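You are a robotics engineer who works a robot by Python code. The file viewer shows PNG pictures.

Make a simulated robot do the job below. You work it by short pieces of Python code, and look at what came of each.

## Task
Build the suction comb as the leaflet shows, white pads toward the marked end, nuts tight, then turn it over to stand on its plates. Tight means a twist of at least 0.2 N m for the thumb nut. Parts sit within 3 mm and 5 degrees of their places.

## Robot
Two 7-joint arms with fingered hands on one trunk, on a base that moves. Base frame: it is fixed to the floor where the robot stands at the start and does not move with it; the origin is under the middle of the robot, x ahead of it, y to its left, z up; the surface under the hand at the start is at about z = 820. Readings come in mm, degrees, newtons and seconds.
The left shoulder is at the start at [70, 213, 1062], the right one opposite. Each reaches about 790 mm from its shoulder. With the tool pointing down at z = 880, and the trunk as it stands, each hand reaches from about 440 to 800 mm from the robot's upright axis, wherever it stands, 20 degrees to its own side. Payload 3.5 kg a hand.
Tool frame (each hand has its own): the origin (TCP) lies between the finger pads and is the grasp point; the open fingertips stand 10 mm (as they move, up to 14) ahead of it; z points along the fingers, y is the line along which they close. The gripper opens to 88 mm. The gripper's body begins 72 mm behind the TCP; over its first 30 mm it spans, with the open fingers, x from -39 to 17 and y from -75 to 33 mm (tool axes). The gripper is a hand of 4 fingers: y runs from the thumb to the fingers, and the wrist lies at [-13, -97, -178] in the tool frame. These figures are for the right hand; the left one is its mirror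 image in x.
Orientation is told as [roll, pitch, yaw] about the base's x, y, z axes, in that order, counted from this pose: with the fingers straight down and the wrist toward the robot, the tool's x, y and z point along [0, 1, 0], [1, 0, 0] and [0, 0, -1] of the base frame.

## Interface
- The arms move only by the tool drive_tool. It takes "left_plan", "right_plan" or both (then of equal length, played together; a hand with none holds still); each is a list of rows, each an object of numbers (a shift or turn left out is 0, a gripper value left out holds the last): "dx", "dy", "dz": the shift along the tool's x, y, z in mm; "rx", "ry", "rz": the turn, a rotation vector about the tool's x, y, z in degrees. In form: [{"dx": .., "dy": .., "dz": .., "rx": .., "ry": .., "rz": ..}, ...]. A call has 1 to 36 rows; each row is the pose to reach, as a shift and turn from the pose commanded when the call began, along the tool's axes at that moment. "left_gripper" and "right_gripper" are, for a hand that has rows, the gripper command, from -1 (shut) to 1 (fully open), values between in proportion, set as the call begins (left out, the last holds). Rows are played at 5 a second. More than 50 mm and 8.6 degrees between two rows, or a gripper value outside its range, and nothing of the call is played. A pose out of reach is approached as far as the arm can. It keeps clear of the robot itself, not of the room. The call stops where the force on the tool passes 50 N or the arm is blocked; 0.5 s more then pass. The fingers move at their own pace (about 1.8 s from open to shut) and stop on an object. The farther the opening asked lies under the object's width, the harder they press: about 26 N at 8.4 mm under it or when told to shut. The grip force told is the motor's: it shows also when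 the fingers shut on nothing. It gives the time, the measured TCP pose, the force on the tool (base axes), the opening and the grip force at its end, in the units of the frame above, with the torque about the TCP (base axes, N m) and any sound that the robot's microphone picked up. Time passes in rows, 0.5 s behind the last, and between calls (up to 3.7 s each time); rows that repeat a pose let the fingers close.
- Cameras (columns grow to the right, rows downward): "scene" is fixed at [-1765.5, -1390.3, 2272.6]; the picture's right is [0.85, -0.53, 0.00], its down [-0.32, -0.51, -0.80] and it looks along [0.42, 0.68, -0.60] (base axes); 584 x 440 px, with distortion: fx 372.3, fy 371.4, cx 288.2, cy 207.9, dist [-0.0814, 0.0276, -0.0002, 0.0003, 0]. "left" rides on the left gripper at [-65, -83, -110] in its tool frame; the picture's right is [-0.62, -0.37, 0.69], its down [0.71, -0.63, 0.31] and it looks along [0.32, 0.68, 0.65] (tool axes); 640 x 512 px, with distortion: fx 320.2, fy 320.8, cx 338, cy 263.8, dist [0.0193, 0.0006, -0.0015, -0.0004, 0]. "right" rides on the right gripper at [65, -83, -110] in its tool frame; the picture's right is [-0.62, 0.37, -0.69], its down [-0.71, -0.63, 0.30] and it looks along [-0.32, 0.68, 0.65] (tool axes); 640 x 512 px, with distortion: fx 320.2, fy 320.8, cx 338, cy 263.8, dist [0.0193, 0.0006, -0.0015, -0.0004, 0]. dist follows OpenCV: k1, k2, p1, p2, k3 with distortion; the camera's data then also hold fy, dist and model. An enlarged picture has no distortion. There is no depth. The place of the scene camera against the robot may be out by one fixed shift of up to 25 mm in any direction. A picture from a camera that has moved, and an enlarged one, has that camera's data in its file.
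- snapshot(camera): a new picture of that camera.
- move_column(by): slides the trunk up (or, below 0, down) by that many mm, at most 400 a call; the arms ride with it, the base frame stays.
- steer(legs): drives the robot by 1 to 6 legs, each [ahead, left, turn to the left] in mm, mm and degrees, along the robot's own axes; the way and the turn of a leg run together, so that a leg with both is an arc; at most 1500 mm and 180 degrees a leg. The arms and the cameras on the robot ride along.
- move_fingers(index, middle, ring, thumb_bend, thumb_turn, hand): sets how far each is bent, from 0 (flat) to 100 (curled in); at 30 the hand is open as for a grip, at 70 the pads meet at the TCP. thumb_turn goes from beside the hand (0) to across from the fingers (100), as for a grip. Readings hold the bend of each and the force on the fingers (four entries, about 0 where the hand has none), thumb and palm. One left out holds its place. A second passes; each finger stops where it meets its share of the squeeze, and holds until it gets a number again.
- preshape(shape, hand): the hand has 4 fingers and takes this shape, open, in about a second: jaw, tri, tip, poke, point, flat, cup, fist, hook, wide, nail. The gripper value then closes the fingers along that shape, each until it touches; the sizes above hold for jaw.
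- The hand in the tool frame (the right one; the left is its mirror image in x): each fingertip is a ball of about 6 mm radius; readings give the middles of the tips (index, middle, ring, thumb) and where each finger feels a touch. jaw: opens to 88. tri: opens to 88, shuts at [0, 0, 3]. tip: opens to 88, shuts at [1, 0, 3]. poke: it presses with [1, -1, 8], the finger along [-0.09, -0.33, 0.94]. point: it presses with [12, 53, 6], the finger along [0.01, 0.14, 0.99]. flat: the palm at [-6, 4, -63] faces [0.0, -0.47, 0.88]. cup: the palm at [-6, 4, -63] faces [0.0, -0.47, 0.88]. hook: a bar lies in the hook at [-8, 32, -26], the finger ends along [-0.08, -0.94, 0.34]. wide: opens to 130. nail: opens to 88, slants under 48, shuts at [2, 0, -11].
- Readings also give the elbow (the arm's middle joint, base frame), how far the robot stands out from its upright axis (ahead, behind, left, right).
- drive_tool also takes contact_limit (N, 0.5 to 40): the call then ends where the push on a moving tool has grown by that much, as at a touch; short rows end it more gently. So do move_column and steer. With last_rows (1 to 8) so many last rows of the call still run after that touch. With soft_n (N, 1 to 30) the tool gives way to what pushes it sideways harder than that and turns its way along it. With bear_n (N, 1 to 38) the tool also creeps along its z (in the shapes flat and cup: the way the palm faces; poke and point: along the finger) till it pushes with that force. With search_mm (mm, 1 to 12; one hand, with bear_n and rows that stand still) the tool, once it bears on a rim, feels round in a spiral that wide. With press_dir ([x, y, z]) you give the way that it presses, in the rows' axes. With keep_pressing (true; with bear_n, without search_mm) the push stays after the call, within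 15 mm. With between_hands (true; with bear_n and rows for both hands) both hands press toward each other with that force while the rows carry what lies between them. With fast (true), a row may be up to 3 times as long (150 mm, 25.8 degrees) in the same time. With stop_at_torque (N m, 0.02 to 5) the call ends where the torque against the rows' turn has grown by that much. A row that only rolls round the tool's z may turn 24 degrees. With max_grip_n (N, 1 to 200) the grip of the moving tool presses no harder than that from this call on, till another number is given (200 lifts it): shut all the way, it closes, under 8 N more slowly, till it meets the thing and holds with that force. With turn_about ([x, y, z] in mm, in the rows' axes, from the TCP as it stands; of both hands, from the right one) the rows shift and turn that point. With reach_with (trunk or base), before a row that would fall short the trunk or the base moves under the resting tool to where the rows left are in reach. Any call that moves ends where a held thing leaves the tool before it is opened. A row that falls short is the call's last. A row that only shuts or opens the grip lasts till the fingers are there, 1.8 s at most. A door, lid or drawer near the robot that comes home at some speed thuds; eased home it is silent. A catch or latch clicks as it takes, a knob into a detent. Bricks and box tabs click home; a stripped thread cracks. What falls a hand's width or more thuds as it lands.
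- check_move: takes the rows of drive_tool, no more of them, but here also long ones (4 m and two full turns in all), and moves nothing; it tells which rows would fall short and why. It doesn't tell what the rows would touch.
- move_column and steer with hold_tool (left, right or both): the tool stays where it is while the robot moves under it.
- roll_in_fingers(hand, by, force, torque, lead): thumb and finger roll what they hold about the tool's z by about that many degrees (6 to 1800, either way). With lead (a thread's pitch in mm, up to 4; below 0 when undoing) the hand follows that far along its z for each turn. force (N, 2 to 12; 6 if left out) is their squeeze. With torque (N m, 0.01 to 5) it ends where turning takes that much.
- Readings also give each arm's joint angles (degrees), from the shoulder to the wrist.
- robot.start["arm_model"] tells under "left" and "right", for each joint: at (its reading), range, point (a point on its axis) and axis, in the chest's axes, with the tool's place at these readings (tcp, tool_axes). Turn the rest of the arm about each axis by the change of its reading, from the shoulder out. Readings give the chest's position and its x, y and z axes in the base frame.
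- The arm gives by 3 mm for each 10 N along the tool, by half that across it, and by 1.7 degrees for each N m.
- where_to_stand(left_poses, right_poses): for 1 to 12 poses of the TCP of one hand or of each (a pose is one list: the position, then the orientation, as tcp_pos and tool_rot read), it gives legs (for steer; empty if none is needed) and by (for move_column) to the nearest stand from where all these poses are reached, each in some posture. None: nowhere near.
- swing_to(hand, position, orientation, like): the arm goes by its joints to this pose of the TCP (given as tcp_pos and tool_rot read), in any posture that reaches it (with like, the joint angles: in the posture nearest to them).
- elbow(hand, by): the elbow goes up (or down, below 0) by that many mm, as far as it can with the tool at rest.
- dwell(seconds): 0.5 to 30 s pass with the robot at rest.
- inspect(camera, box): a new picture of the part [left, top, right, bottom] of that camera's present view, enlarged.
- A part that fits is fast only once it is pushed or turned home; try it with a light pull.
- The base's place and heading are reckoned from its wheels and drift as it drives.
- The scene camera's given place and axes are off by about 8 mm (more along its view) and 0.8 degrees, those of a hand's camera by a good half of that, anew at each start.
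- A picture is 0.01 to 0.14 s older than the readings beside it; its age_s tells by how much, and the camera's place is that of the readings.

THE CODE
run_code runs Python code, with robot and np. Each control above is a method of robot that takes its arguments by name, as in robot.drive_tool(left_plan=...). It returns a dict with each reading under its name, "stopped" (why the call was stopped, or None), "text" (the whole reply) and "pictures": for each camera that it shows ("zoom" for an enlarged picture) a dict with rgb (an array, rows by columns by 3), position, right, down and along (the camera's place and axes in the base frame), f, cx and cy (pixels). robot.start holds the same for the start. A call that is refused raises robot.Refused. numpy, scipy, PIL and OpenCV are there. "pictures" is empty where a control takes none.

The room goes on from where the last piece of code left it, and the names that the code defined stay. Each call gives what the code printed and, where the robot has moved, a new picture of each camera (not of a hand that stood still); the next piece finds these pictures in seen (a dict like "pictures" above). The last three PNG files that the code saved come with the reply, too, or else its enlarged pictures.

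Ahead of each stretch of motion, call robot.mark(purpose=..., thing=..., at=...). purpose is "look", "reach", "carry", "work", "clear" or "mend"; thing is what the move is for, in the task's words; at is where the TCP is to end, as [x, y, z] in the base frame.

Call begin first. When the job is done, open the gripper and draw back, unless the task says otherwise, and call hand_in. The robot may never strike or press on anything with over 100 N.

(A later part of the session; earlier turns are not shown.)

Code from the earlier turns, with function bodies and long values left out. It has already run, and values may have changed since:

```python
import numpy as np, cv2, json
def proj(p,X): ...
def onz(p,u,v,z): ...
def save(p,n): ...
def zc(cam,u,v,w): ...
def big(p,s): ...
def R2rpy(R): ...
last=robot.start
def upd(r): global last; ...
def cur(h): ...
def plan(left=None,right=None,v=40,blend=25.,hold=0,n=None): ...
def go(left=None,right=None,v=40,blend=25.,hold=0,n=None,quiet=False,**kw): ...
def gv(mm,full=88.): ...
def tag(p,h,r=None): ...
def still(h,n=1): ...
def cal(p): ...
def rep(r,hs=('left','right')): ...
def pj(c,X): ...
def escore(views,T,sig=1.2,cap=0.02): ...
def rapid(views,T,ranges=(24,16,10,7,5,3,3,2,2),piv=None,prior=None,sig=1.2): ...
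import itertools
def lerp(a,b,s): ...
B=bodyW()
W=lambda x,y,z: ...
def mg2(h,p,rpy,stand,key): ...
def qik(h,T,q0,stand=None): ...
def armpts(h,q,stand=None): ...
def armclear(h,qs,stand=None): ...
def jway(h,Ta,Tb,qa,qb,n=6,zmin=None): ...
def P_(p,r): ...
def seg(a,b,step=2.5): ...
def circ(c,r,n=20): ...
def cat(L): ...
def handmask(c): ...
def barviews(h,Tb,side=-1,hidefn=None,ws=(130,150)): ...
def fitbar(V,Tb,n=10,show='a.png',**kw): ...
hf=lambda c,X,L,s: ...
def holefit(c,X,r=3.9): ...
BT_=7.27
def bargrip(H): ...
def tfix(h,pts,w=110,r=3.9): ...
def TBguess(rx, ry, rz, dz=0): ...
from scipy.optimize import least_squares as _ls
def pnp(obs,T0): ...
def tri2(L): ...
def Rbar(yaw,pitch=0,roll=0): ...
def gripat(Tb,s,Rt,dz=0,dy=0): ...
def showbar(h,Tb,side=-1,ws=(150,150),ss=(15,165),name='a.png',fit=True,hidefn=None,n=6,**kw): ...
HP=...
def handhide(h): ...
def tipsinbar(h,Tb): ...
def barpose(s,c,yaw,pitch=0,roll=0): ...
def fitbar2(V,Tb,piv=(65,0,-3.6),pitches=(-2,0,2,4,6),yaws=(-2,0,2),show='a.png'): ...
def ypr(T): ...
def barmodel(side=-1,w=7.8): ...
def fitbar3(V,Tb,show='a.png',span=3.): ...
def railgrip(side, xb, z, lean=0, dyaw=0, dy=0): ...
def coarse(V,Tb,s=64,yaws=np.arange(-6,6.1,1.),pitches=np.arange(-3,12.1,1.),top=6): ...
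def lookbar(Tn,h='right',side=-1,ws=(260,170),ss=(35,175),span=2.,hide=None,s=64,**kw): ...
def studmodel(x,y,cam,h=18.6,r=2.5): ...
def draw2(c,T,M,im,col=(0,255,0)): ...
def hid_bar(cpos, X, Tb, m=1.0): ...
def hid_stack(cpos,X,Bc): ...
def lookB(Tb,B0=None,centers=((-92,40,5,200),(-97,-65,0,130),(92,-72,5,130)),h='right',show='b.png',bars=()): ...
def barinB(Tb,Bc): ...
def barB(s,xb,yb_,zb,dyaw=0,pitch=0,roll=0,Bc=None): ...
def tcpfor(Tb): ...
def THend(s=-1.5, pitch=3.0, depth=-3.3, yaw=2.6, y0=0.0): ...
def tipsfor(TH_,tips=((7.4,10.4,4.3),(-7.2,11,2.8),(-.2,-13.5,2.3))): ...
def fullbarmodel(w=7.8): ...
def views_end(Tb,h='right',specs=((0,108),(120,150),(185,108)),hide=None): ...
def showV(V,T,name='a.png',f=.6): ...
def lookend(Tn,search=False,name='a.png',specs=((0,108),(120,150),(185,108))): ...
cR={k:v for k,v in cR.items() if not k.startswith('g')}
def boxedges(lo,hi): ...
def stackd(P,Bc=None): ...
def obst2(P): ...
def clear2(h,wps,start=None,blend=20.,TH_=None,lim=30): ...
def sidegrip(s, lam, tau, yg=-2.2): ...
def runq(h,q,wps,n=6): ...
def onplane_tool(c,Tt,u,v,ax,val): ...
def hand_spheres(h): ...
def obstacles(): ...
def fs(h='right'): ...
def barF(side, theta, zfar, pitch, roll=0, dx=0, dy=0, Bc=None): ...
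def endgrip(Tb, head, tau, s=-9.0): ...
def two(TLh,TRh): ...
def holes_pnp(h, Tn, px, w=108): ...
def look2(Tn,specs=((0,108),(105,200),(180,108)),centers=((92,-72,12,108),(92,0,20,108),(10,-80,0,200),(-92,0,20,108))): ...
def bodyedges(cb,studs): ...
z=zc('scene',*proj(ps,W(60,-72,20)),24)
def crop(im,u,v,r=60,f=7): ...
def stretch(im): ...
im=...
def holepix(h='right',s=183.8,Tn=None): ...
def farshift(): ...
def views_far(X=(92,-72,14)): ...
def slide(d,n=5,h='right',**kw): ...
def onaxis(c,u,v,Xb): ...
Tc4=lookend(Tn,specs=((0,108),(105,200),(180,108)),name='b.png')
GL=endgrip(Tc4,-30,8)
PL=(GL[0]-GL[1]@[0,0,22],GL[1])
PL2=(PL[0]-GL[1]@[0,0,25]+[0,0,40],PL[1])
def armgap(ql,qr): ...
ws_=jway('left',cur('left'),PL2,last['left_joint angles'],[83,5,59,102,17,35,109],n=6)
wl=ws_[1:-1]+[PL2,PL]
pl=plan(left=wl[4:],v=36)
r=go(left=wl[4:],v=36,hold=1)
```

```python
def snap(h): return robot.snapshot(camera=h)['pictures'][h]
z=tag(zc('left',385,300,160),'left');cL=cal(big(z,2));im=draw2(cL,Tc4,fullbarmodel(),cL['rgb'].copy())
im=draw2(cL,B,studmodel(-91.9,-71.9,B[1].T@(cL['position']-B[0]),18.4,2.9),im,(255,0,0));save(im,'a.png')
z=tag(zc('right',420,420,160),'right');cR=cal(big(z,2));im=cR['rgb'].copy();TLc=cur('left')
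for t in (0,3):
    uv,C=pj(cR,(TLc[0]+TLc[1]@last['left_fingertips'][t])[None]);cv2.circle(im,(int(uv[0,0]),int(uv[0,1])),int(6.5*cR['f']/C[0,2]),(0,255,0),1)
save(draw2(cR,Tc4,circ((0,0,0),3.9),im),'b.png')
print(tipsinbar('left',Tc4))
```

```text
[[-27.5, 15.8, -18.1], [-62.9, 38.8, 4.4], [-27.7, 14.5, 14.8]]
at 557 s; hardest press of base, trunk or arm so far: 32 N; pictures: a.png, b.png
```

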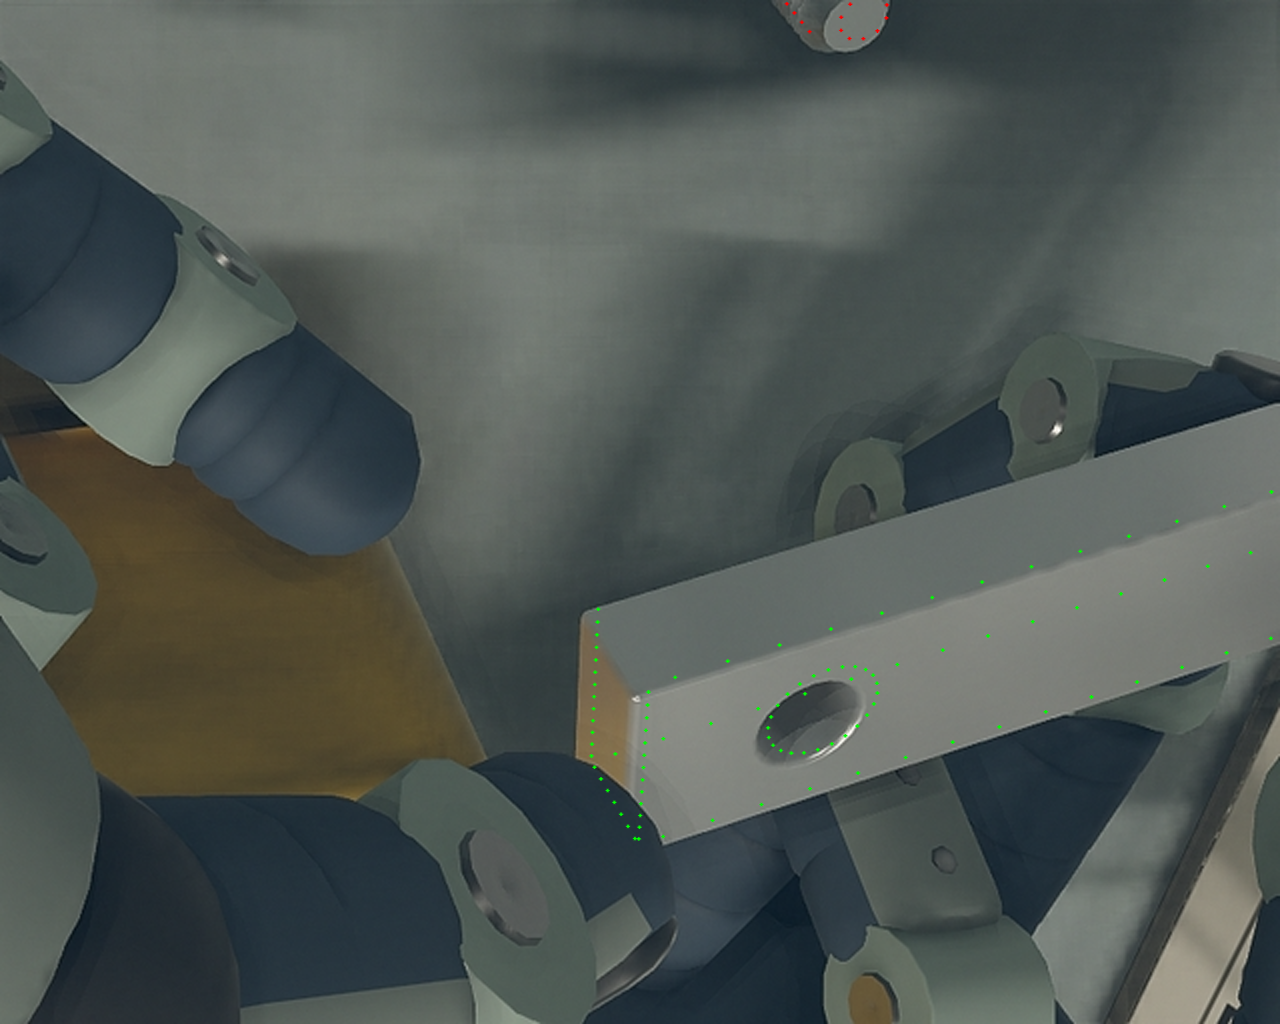

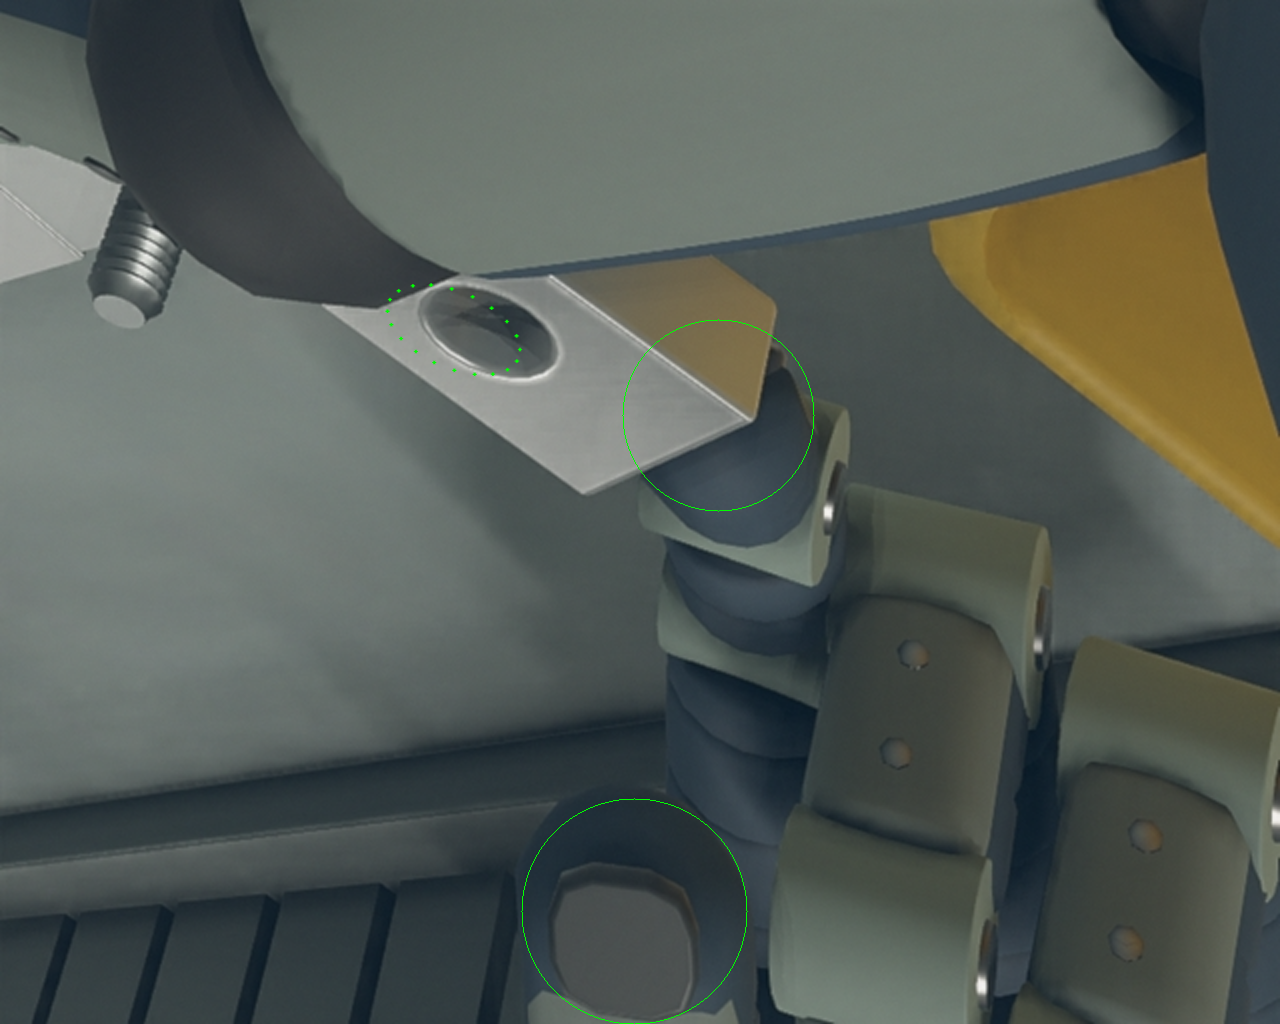

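```python
Xh=onz(cL,812,722,876.7);print(Xh,tri2([(cL,(812,722)),(cR,(490,332))]),onz(cL,857,22,844.4+18.4)-W(-91.9,-71.9,0))
Tc5=(Xh,Tc4[1])
tipI=np.array([0.3,12.8,3.8])
def shelfpose(Tb,Rm,gap,s=-9.6):
    c=Tb[0]+Tb[1]@[s,0,-BT_]-[0,0,6+gap];return (c-Rm@tipI,Rm)
GL=shelfpose(Tc5,cur('left')[1],2.8);print(GL[0],GL[0]-cur('left')[0])
r=go(left=[lerp(cur('left'),GL,0.3),GL],n=6,hold=1,left_gripper=gv(12));fs('left');print(tipsinbar('left',Tc5))
z=tag(zc('left',375,315,130),'left');cL=cal(big(z,2));save(draw2(cL,Tc5,fullbarmodel(),cL['rgb'].copy()),'a.png')
z=tag(zc('right',410,415,108),'right');cR=cal(big(z,2));save(cR,'b.png')
```

```text
[727.53 198.36 876.7 ] (array([727.34, 197.76, 876.49]), [0.5, 0.5]) [-0.32 -0.33 18.4 ]
[716.18 197.51 874.44] [ 20.68 -12.29  -2.96]
t 558.6 stopped: None 
  left [717.1, 200.2, 873.7] [0.0, 81.9, 149.8] F [0.3, 0.9, 0.3] T [-0.04, 0.01, 0.01] op 8.9 gf 1.5 q [66, 2, 72, 84, 19, 32, 90]
  >> ['hardest press of base, trunk or arm so far: 32 N']
  t 558.6 [68.0, 98.0, 99.0, 66.0, 100.0] [[-1.3, 7.7, 3.9], [6.1, -3.0, -46.0], [20.8, -5.1, -52.4], [0.1, -9.5, 2.0]] 8.9 1.5 [1.1, 0.0, 0.1, 0.0, 0.9, 0.0]
[[-6.1, 2.9, -11.6], [-47.2, 30.5, 3.0], [-7.8, 1.9, 5.6]]
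at 559 s; hardest press of base, trunk or arm so far: 32 N; pictures: scene, left, a.png, b.png
```

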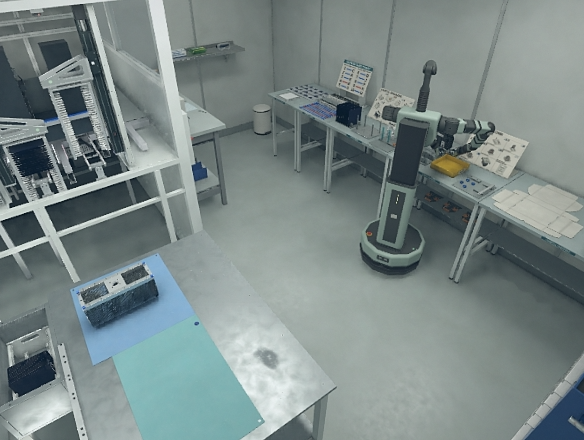

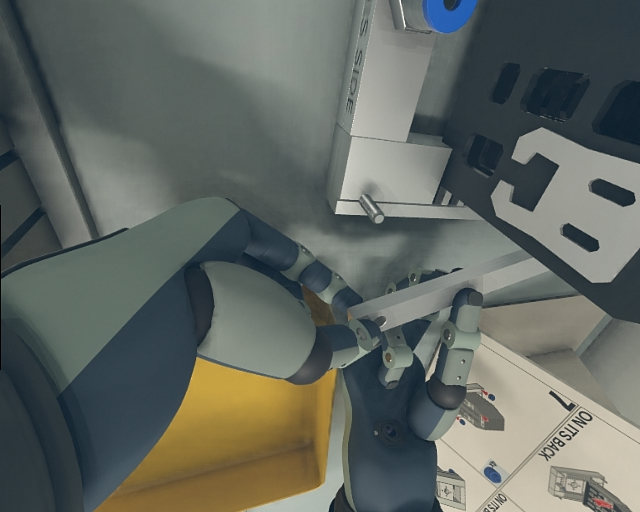

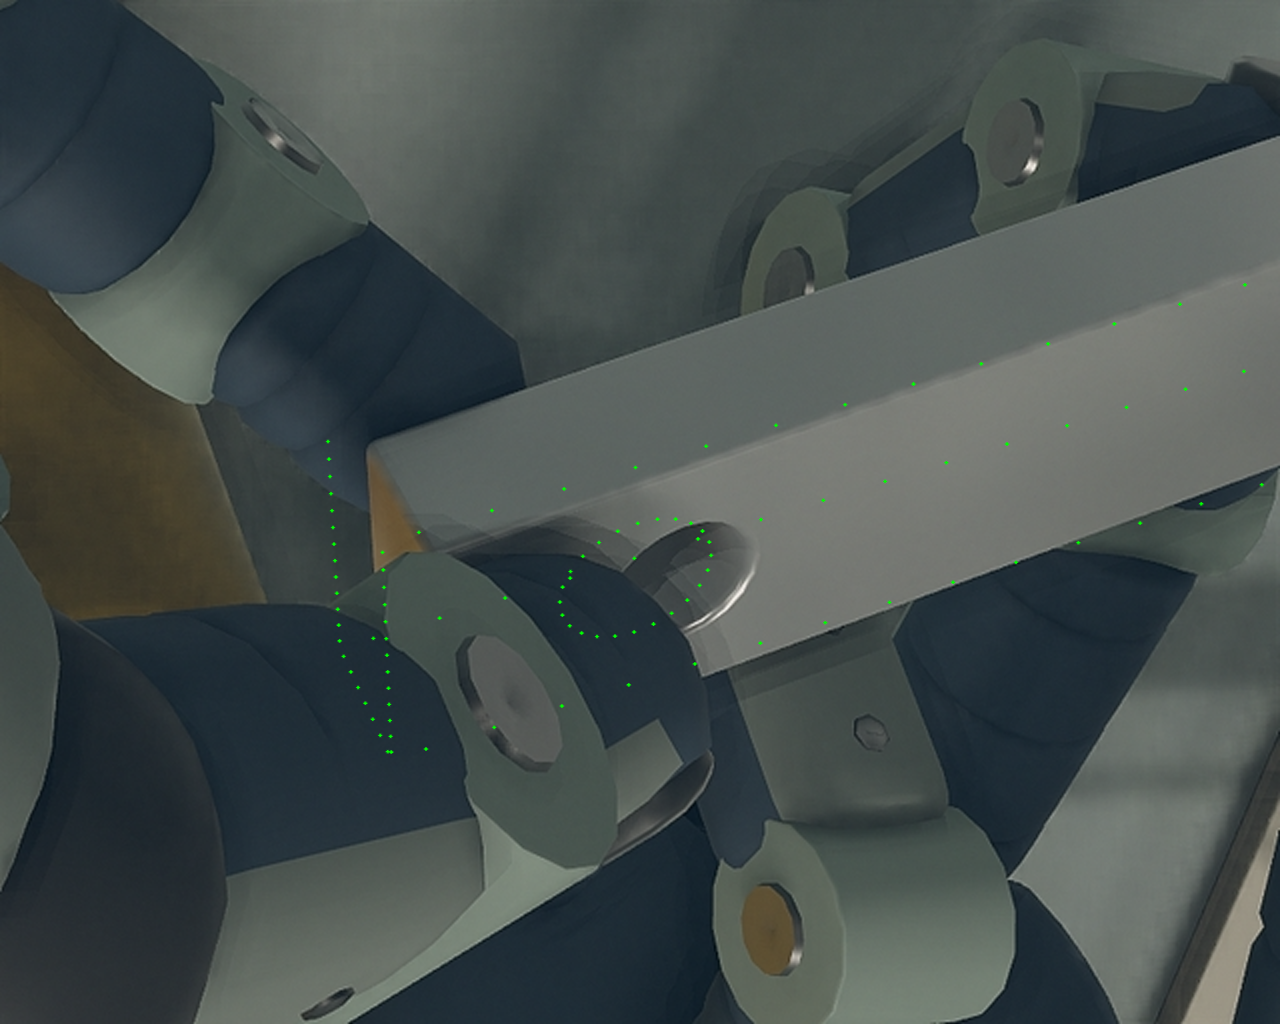

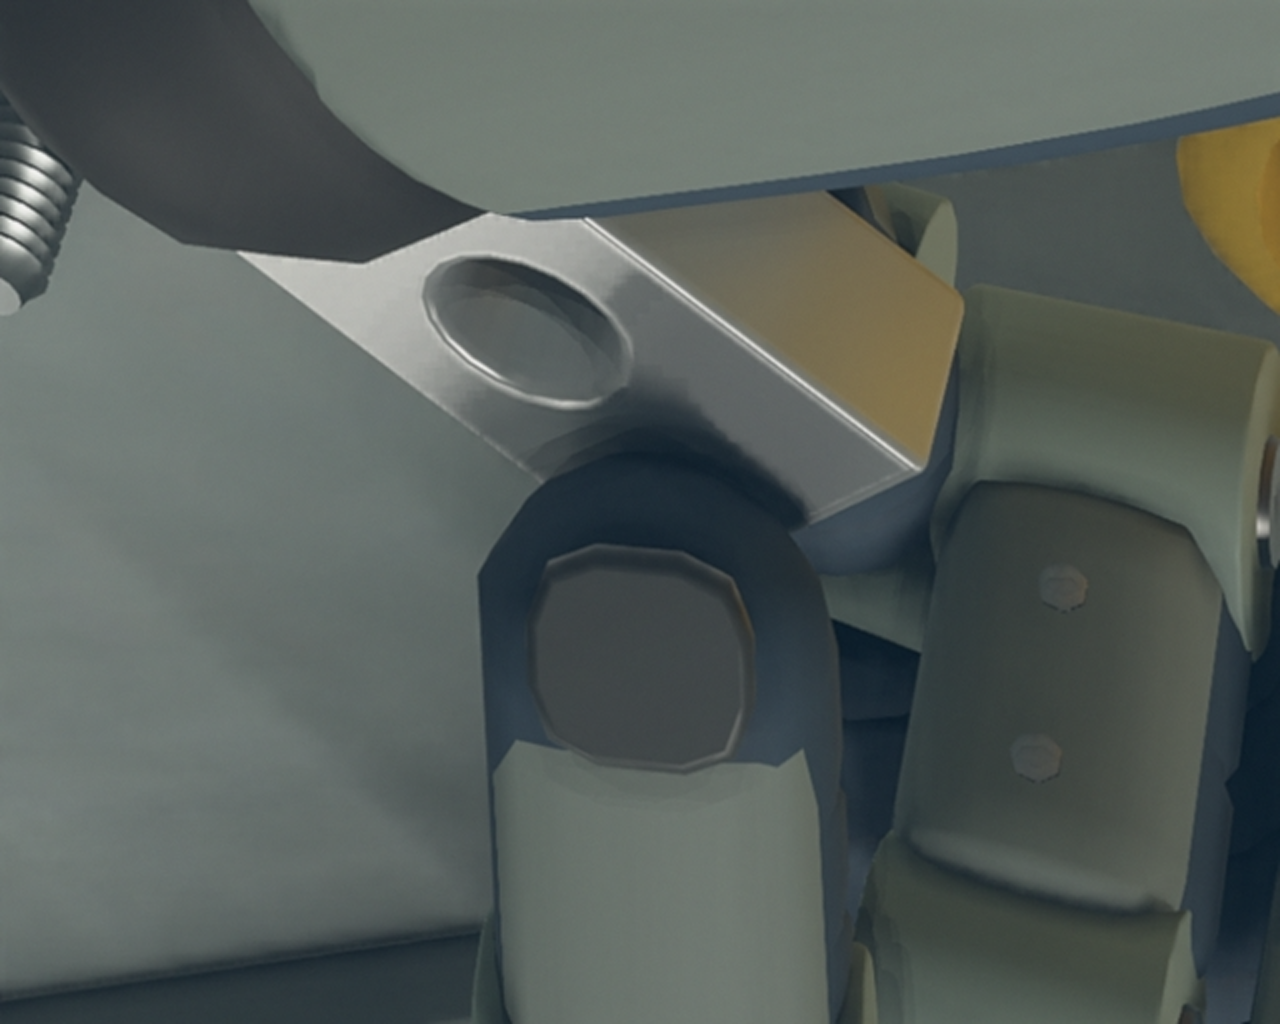

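```python
print(last.get('left_touch'))
upd(robot.dwell(seconds=0.6));fs('left');print(last.get('left_touch'),last['left_tcp_pos'],last['left_mean force'],last['right_mean force']);fs()
z=tag(zc('left',375,315,130),'left');cL=cal(big(z,2))
HP['left']=[np.array([(340,335),(355,315),(380,318),(386,335),(380,348),(340,375),(300,390),(190,365),(0,512),(0,270),(200,195),(240,205),(330,272),(358,295),(358,308),(340,318)],np.float32)]
def barmodelL(w=7.8): return cat([seg((-12.6,w,0),(120,w,0),2.5),seg((-12.6,-w,0),(120,-w,0),2.5),seg((-12.6,w,-BT_),(120,w,-BT_),2.5),seg((-12.6,-w,-BT_),(-12.6,w,-BT_),1.),seg((-12.6,w,0),(-12.6,w,-BT_),1.),circ((0,0,0),3.9,30)])
def lookL(Tn,boxes=((385,315,130),),name='a.png',prior=(.02,.02,.02,1e6,1e6,1e6)):
    M=barmodelL();X=Tn[0]+M[0]@Tn[1].T;hh=handhide('left');V=[]
    for u,v,w_ in boxes:
        c=cal(tag(big(zc('left',u,v,w_),1.5),'left'));c={k:v_ for k,v_ in c.items() if not k.startswith('g')};uv=pj(c,X)[0]
        hid=(uv<8).any(1)|(uv[:,0]>c['rgb'].shape[1]-8)|(uv[:,1]>c['rgb'].shape[0]-8)|hh(c,X,None,None);V.append((c,(M[0][~hid],M[1][~hid])))
    best=[]
    for dx,dy in itertools.product((-2.5,0,2.5),repeat=2):
        T=rapid(V,(Tn[0]+[dx,dy,0],Tn[1]),ranges=(14,10,7,5,3,2),piv=np.zeros(3),prior=list(prior));best.append((escore(V,T),T))
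    s,T=max(best,key=lambda x:x[0]);showV(V,T,name,f=1 if len(V)==1 else .8);print('L: bar',T[0],ypr(T),round(s,2),'tips',[tipsinbar('left',T)[j] for j in (0,2)]);return T
Tc6=lookL(Tc5,prior=(.02,.02,3,1e7,1e7,1e7))
```

```text
[[-1.2, 3.3, 3.5], None, None, [0.6, -5.1, 1.9]]
  t 559.2 [67.0, 95.0, 97.0, 66.0, 100.0] [[-0.7, 9.0, 3.4], [6.8, -2.6, -41.5], [20.5, -5.5, -48.8], [0.0, -11.4, 2.1]] 10.3 0.7 [0.0, 0.0, 0.1, 0.0, 0.0, 0.1]
None [717.6, 199.9, 873.8] [0.21, 0.49, -0.15] [1.42, 0.02, -0.49]
  t 559.2 [67.0, 70.0, 100.0, 69.0, 100.0] [[6.1, 9.1, 4.2], [-7.6, 7.1, 2.2], [-20.6, -7.7, -52.4], [1.1, -7.9, 1.6]] 1.7 11.3 [6.8, 4.7, 0.0, 0.0, 10.9, 0.0]
L: bar [724.64 199.02 876.99] [12.89  3.62  1.14] 0.35 tips [[-3.9, 1.2, -12.9], [-4.5, 0.1, 7.5]]
at 559 s; hardest press of base, trunk or arm so far: 32 N; pictures: scene, a.png
```

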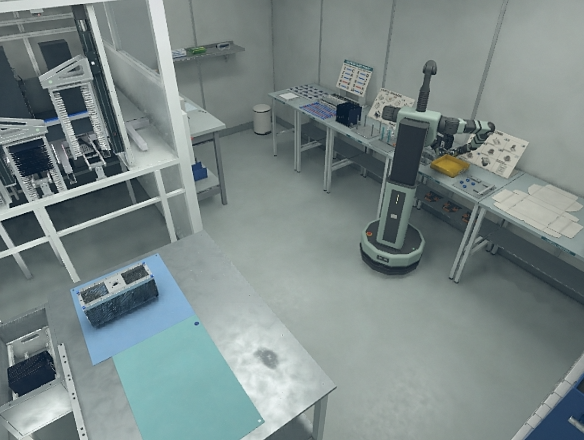

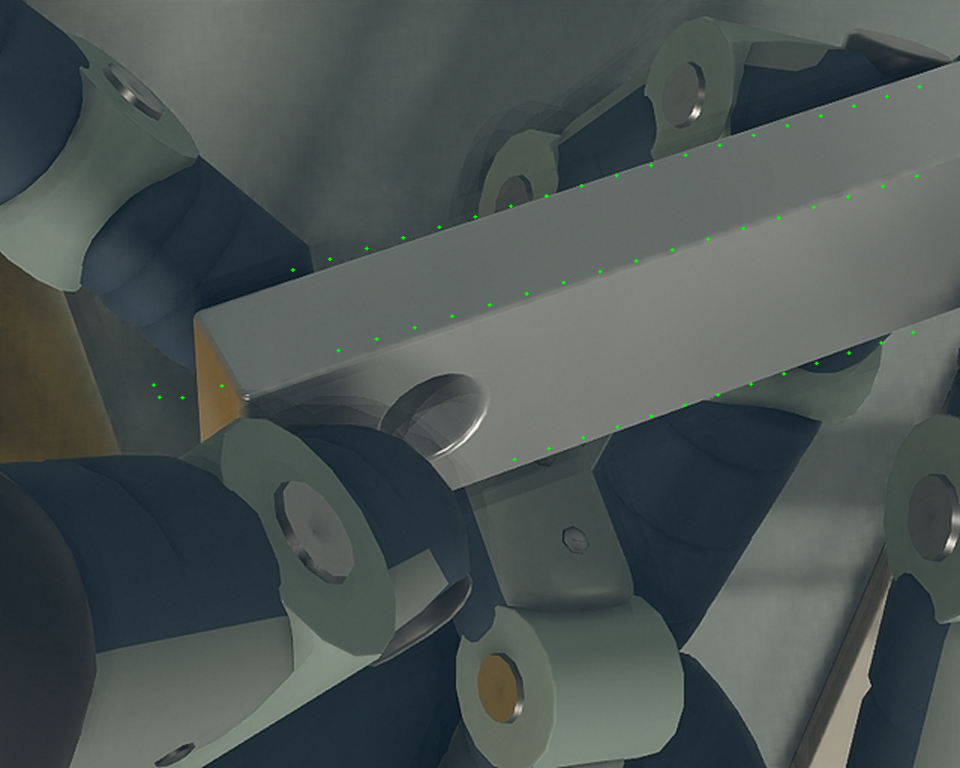

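```python
c=views_far();pr=snap('right');save(big(pr,2),'b.png')
z=tag(zc('left',375,315,130),'left');cL=cal(big(z,2));save(cL,'c.png')
```

```text
at 559 s; hardest press of base, trunk or arm so far: 32 N; pictures: a.png, b.png, c.png
```

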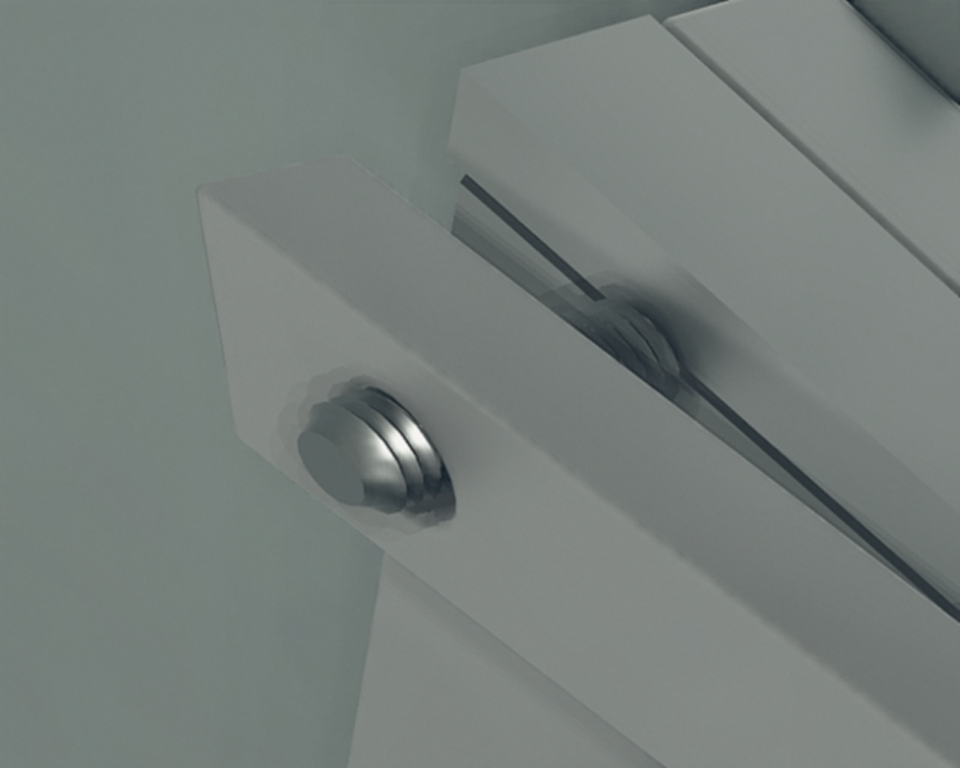

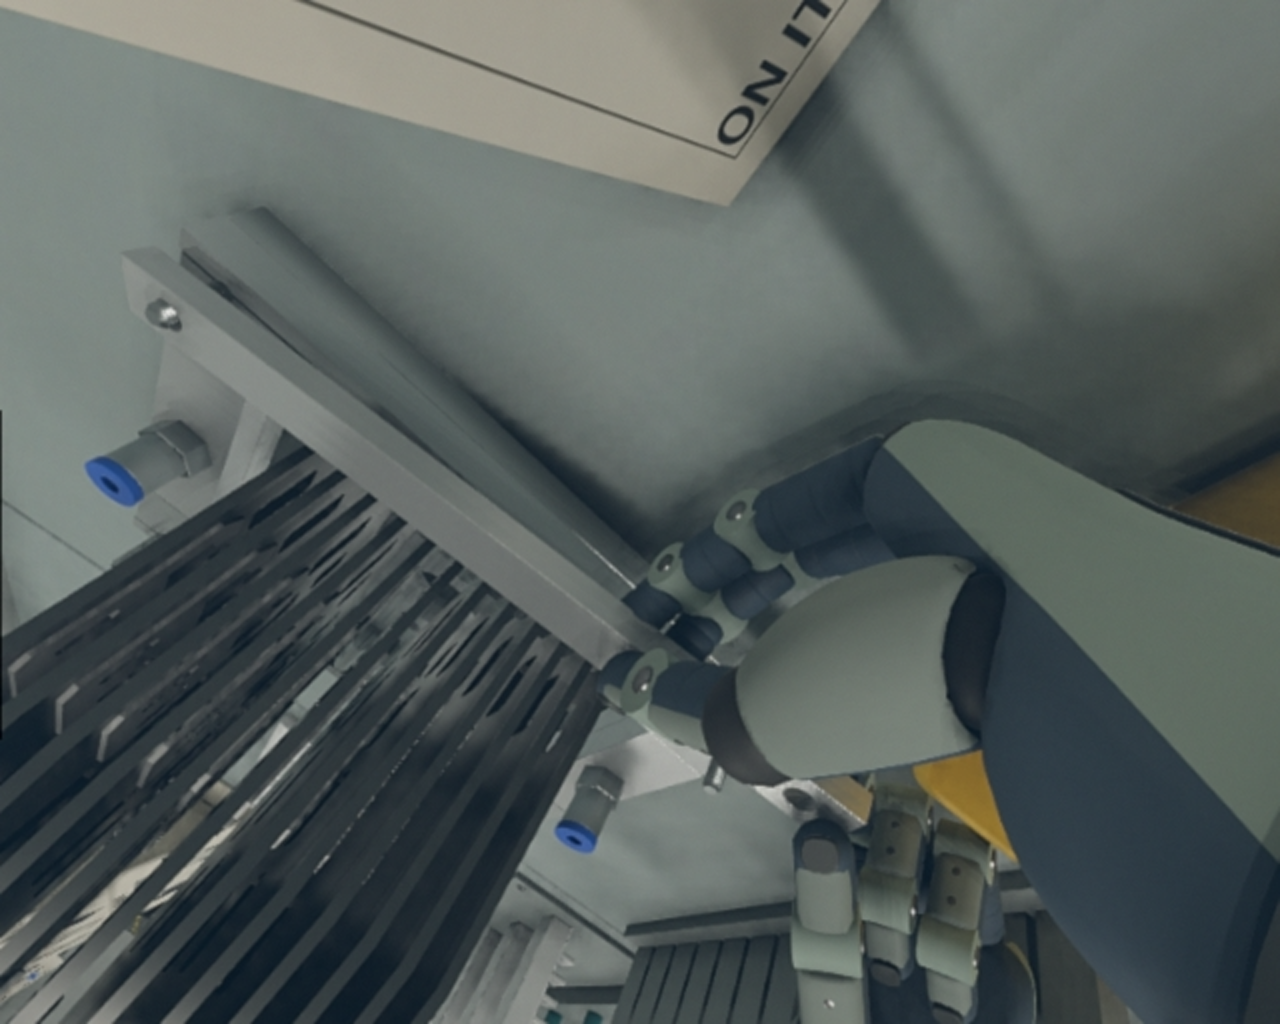

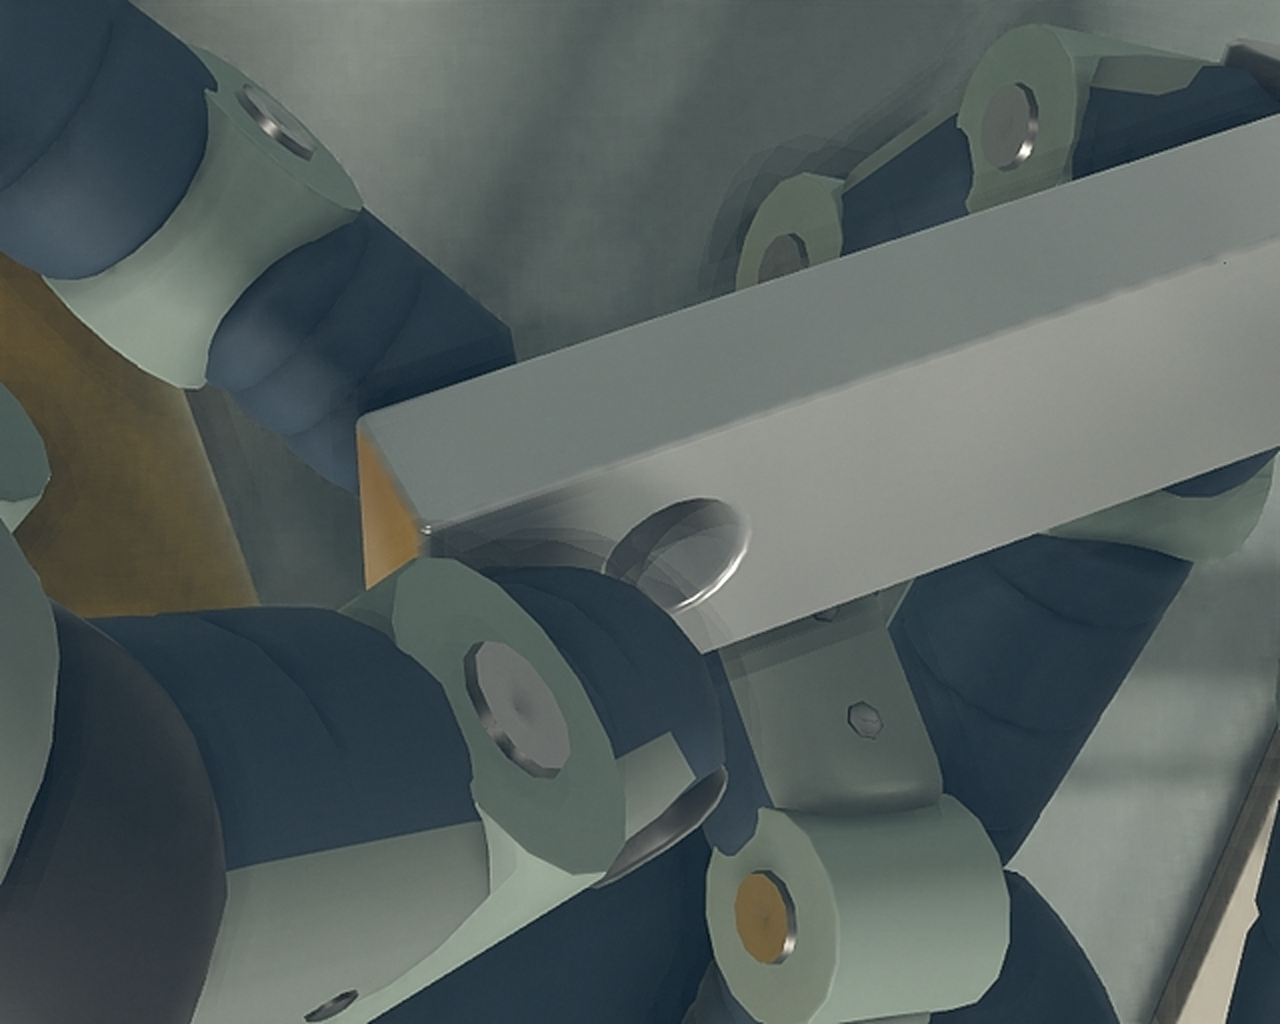

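```python
z=tag(zc('right',410,415,108),'right');cR=cal(big(z,2));save(cR,'b.png')
Tn=holes_pnp('right',Tc4,[(398.5,399),(86,157)])
Tc6=lookend(Tn,specs=((0,108),(105,200),(180,108)),name='a.png');_=barinB(Tc6,B)
obs=[(cL,(0,0,0),(677,555)),(cL,(-12.6,7.8,-BT_),(358,418)),(cL,(-12.6,7.8,0),(424,529))]
def f(x): return np.concatenate([pj(c_,(np.r_[x,Tc6[0][2]]+Tc6[1]@np.array(Xm,float))[None])[0][0]-uv for c_,Xm,uv in obs])
s=_ls(f,Tc6[0][:2]);Tc7=(np.r_[s.x,Tc6[0][2]],Tc6[1]);print(Tc7[0],s.fun.round(),tipsinbar('left',Tc7))
```

```text
bar [729.36 197.37 878.6 ] [13.85  6.11  1.1 ] [0.59, 0.59, 0.57, 0.57] tips [[53.7, -3.5, -11.9], [40.1, 0.1, -11.8], [46.1, -2.6, 4.3]] rel [172.62  22.96 -88.34]
 in body: ypr [14.93  6.11  1.1 ] s at near stud -6.7 under there [ -92.7 -118.8   27.7] near hole [ -86.2 -117.1   27. ] far hole [ 90.4 -70.    7.4] far end [102.5 -66.8   6.1]
[728.67 201.41 878.6 ] [ 1. -2.  1.  1. -1.  1.] [[-7.6, -0.1, -15.1], [-45.2, 24.6, -1.7], [-9.1, -1.3, 5.3]]
at 559 s; hardest press of base, trunk or arm so far: 32 N; pictures: b.png, a.png
```

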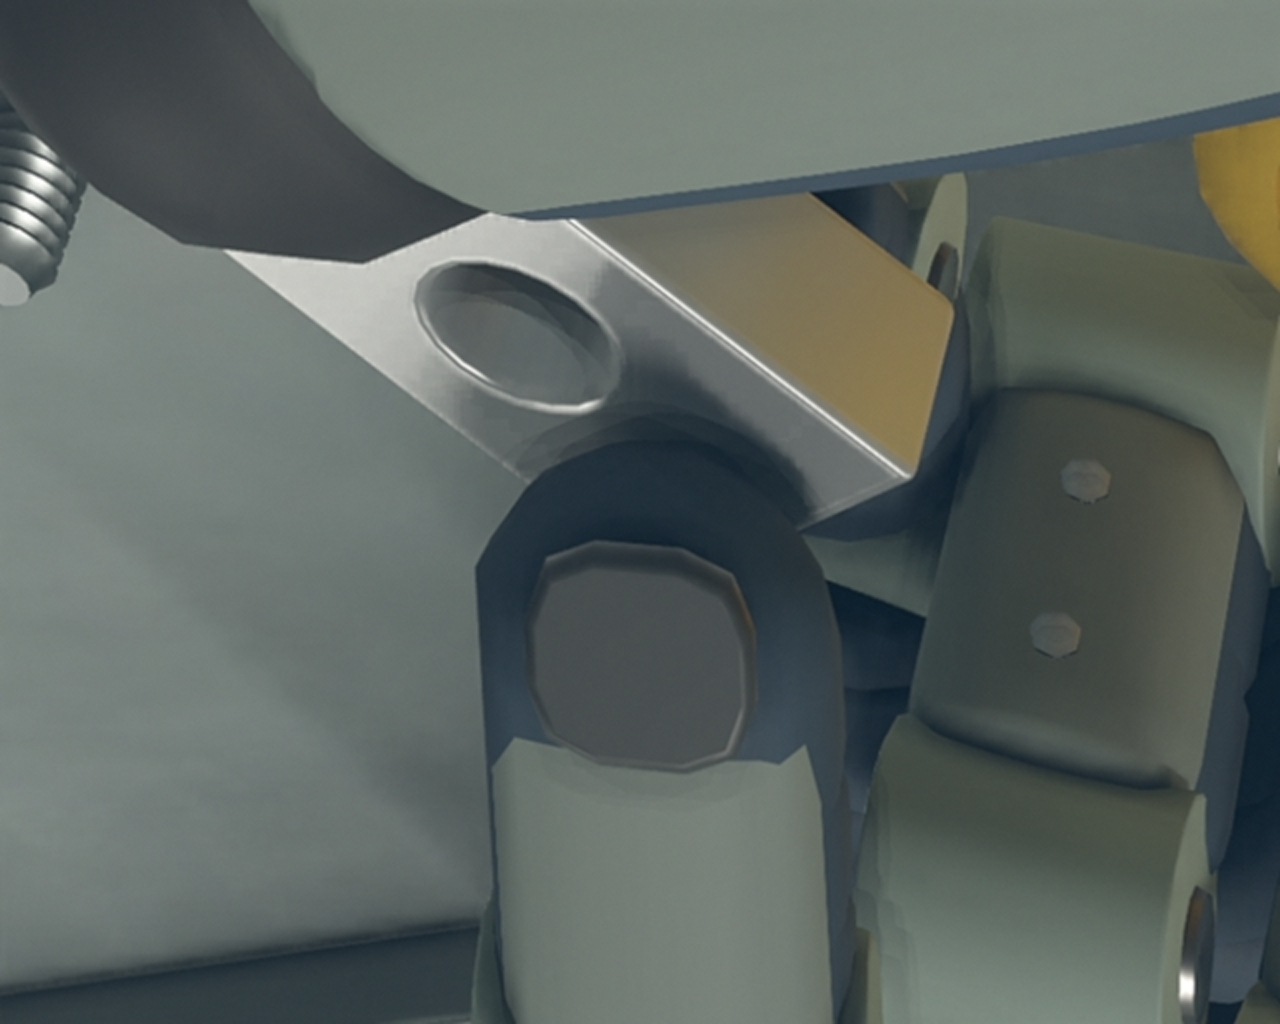

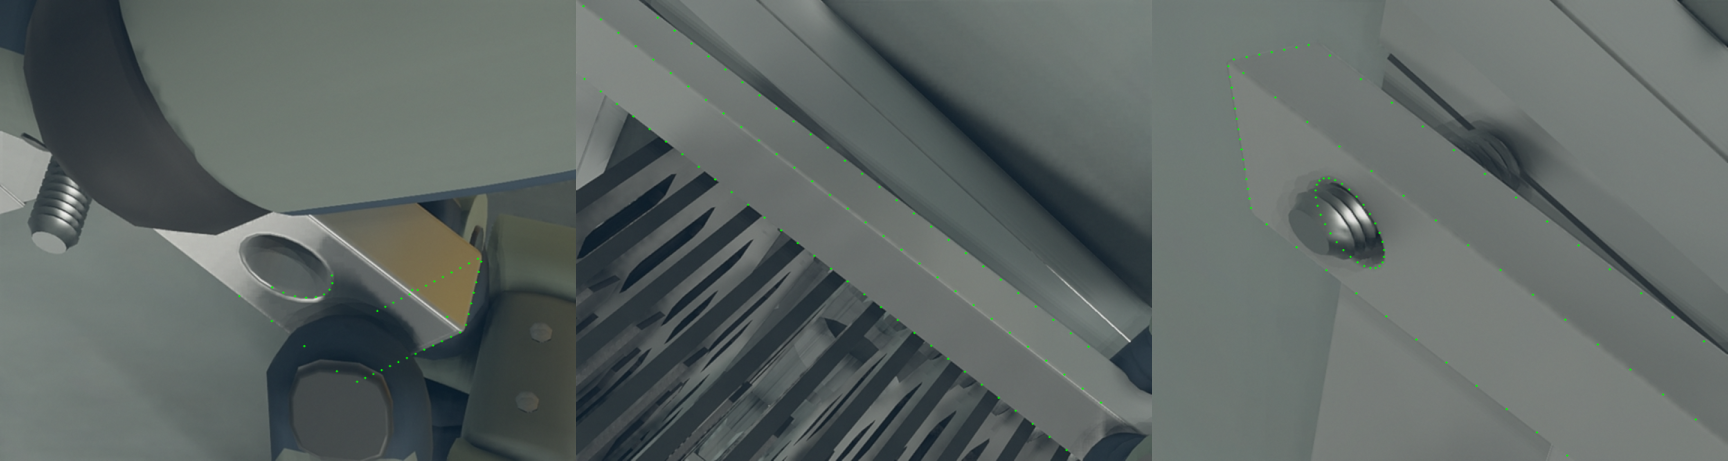

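```python
t0,R0_=cur('right');robot.mark(purpose='clear',thing='bar',at=(t0+[14,-30,0]).tolist())
r=upd(robot.drive_tool(**still('right',3),right_gripper=gv(24)));fs();fs('left')
c=views_far()
z=tag(zc('left',400,300,260),'left');cL=cal(big(z,2));save(cL,'c.png')
```

```text
t 559.8 [64.0, 68.0, 100.0, 68.0, 100.0] [[7.2, 11.1, 3.7], [-7.2, 8.2, 3.0], [-20.6, -7.7, -52.4], [1.5, -10.3, 2.6]] 5.6 0.0 [0.3, 0.4, 0.1, 0.1, 0.3, 0.0]
  t 559.8 [65.0, 93.0, 95.0, 65.0, 100.0] [[0.1, 10.3, 3.4], [6.4, -2.8, -40.0], [20.8, -6.5, -46.4], [0.3, -11.5, 2.1]] 12.4 0.1 [0.0, 0.0, 0.0, 0.0, 0.0, 0.0]
at 560 s; hardest press of base, trunk or arm so far: 32 N; pictures: scene, right, a.png, b.png, c.png
```

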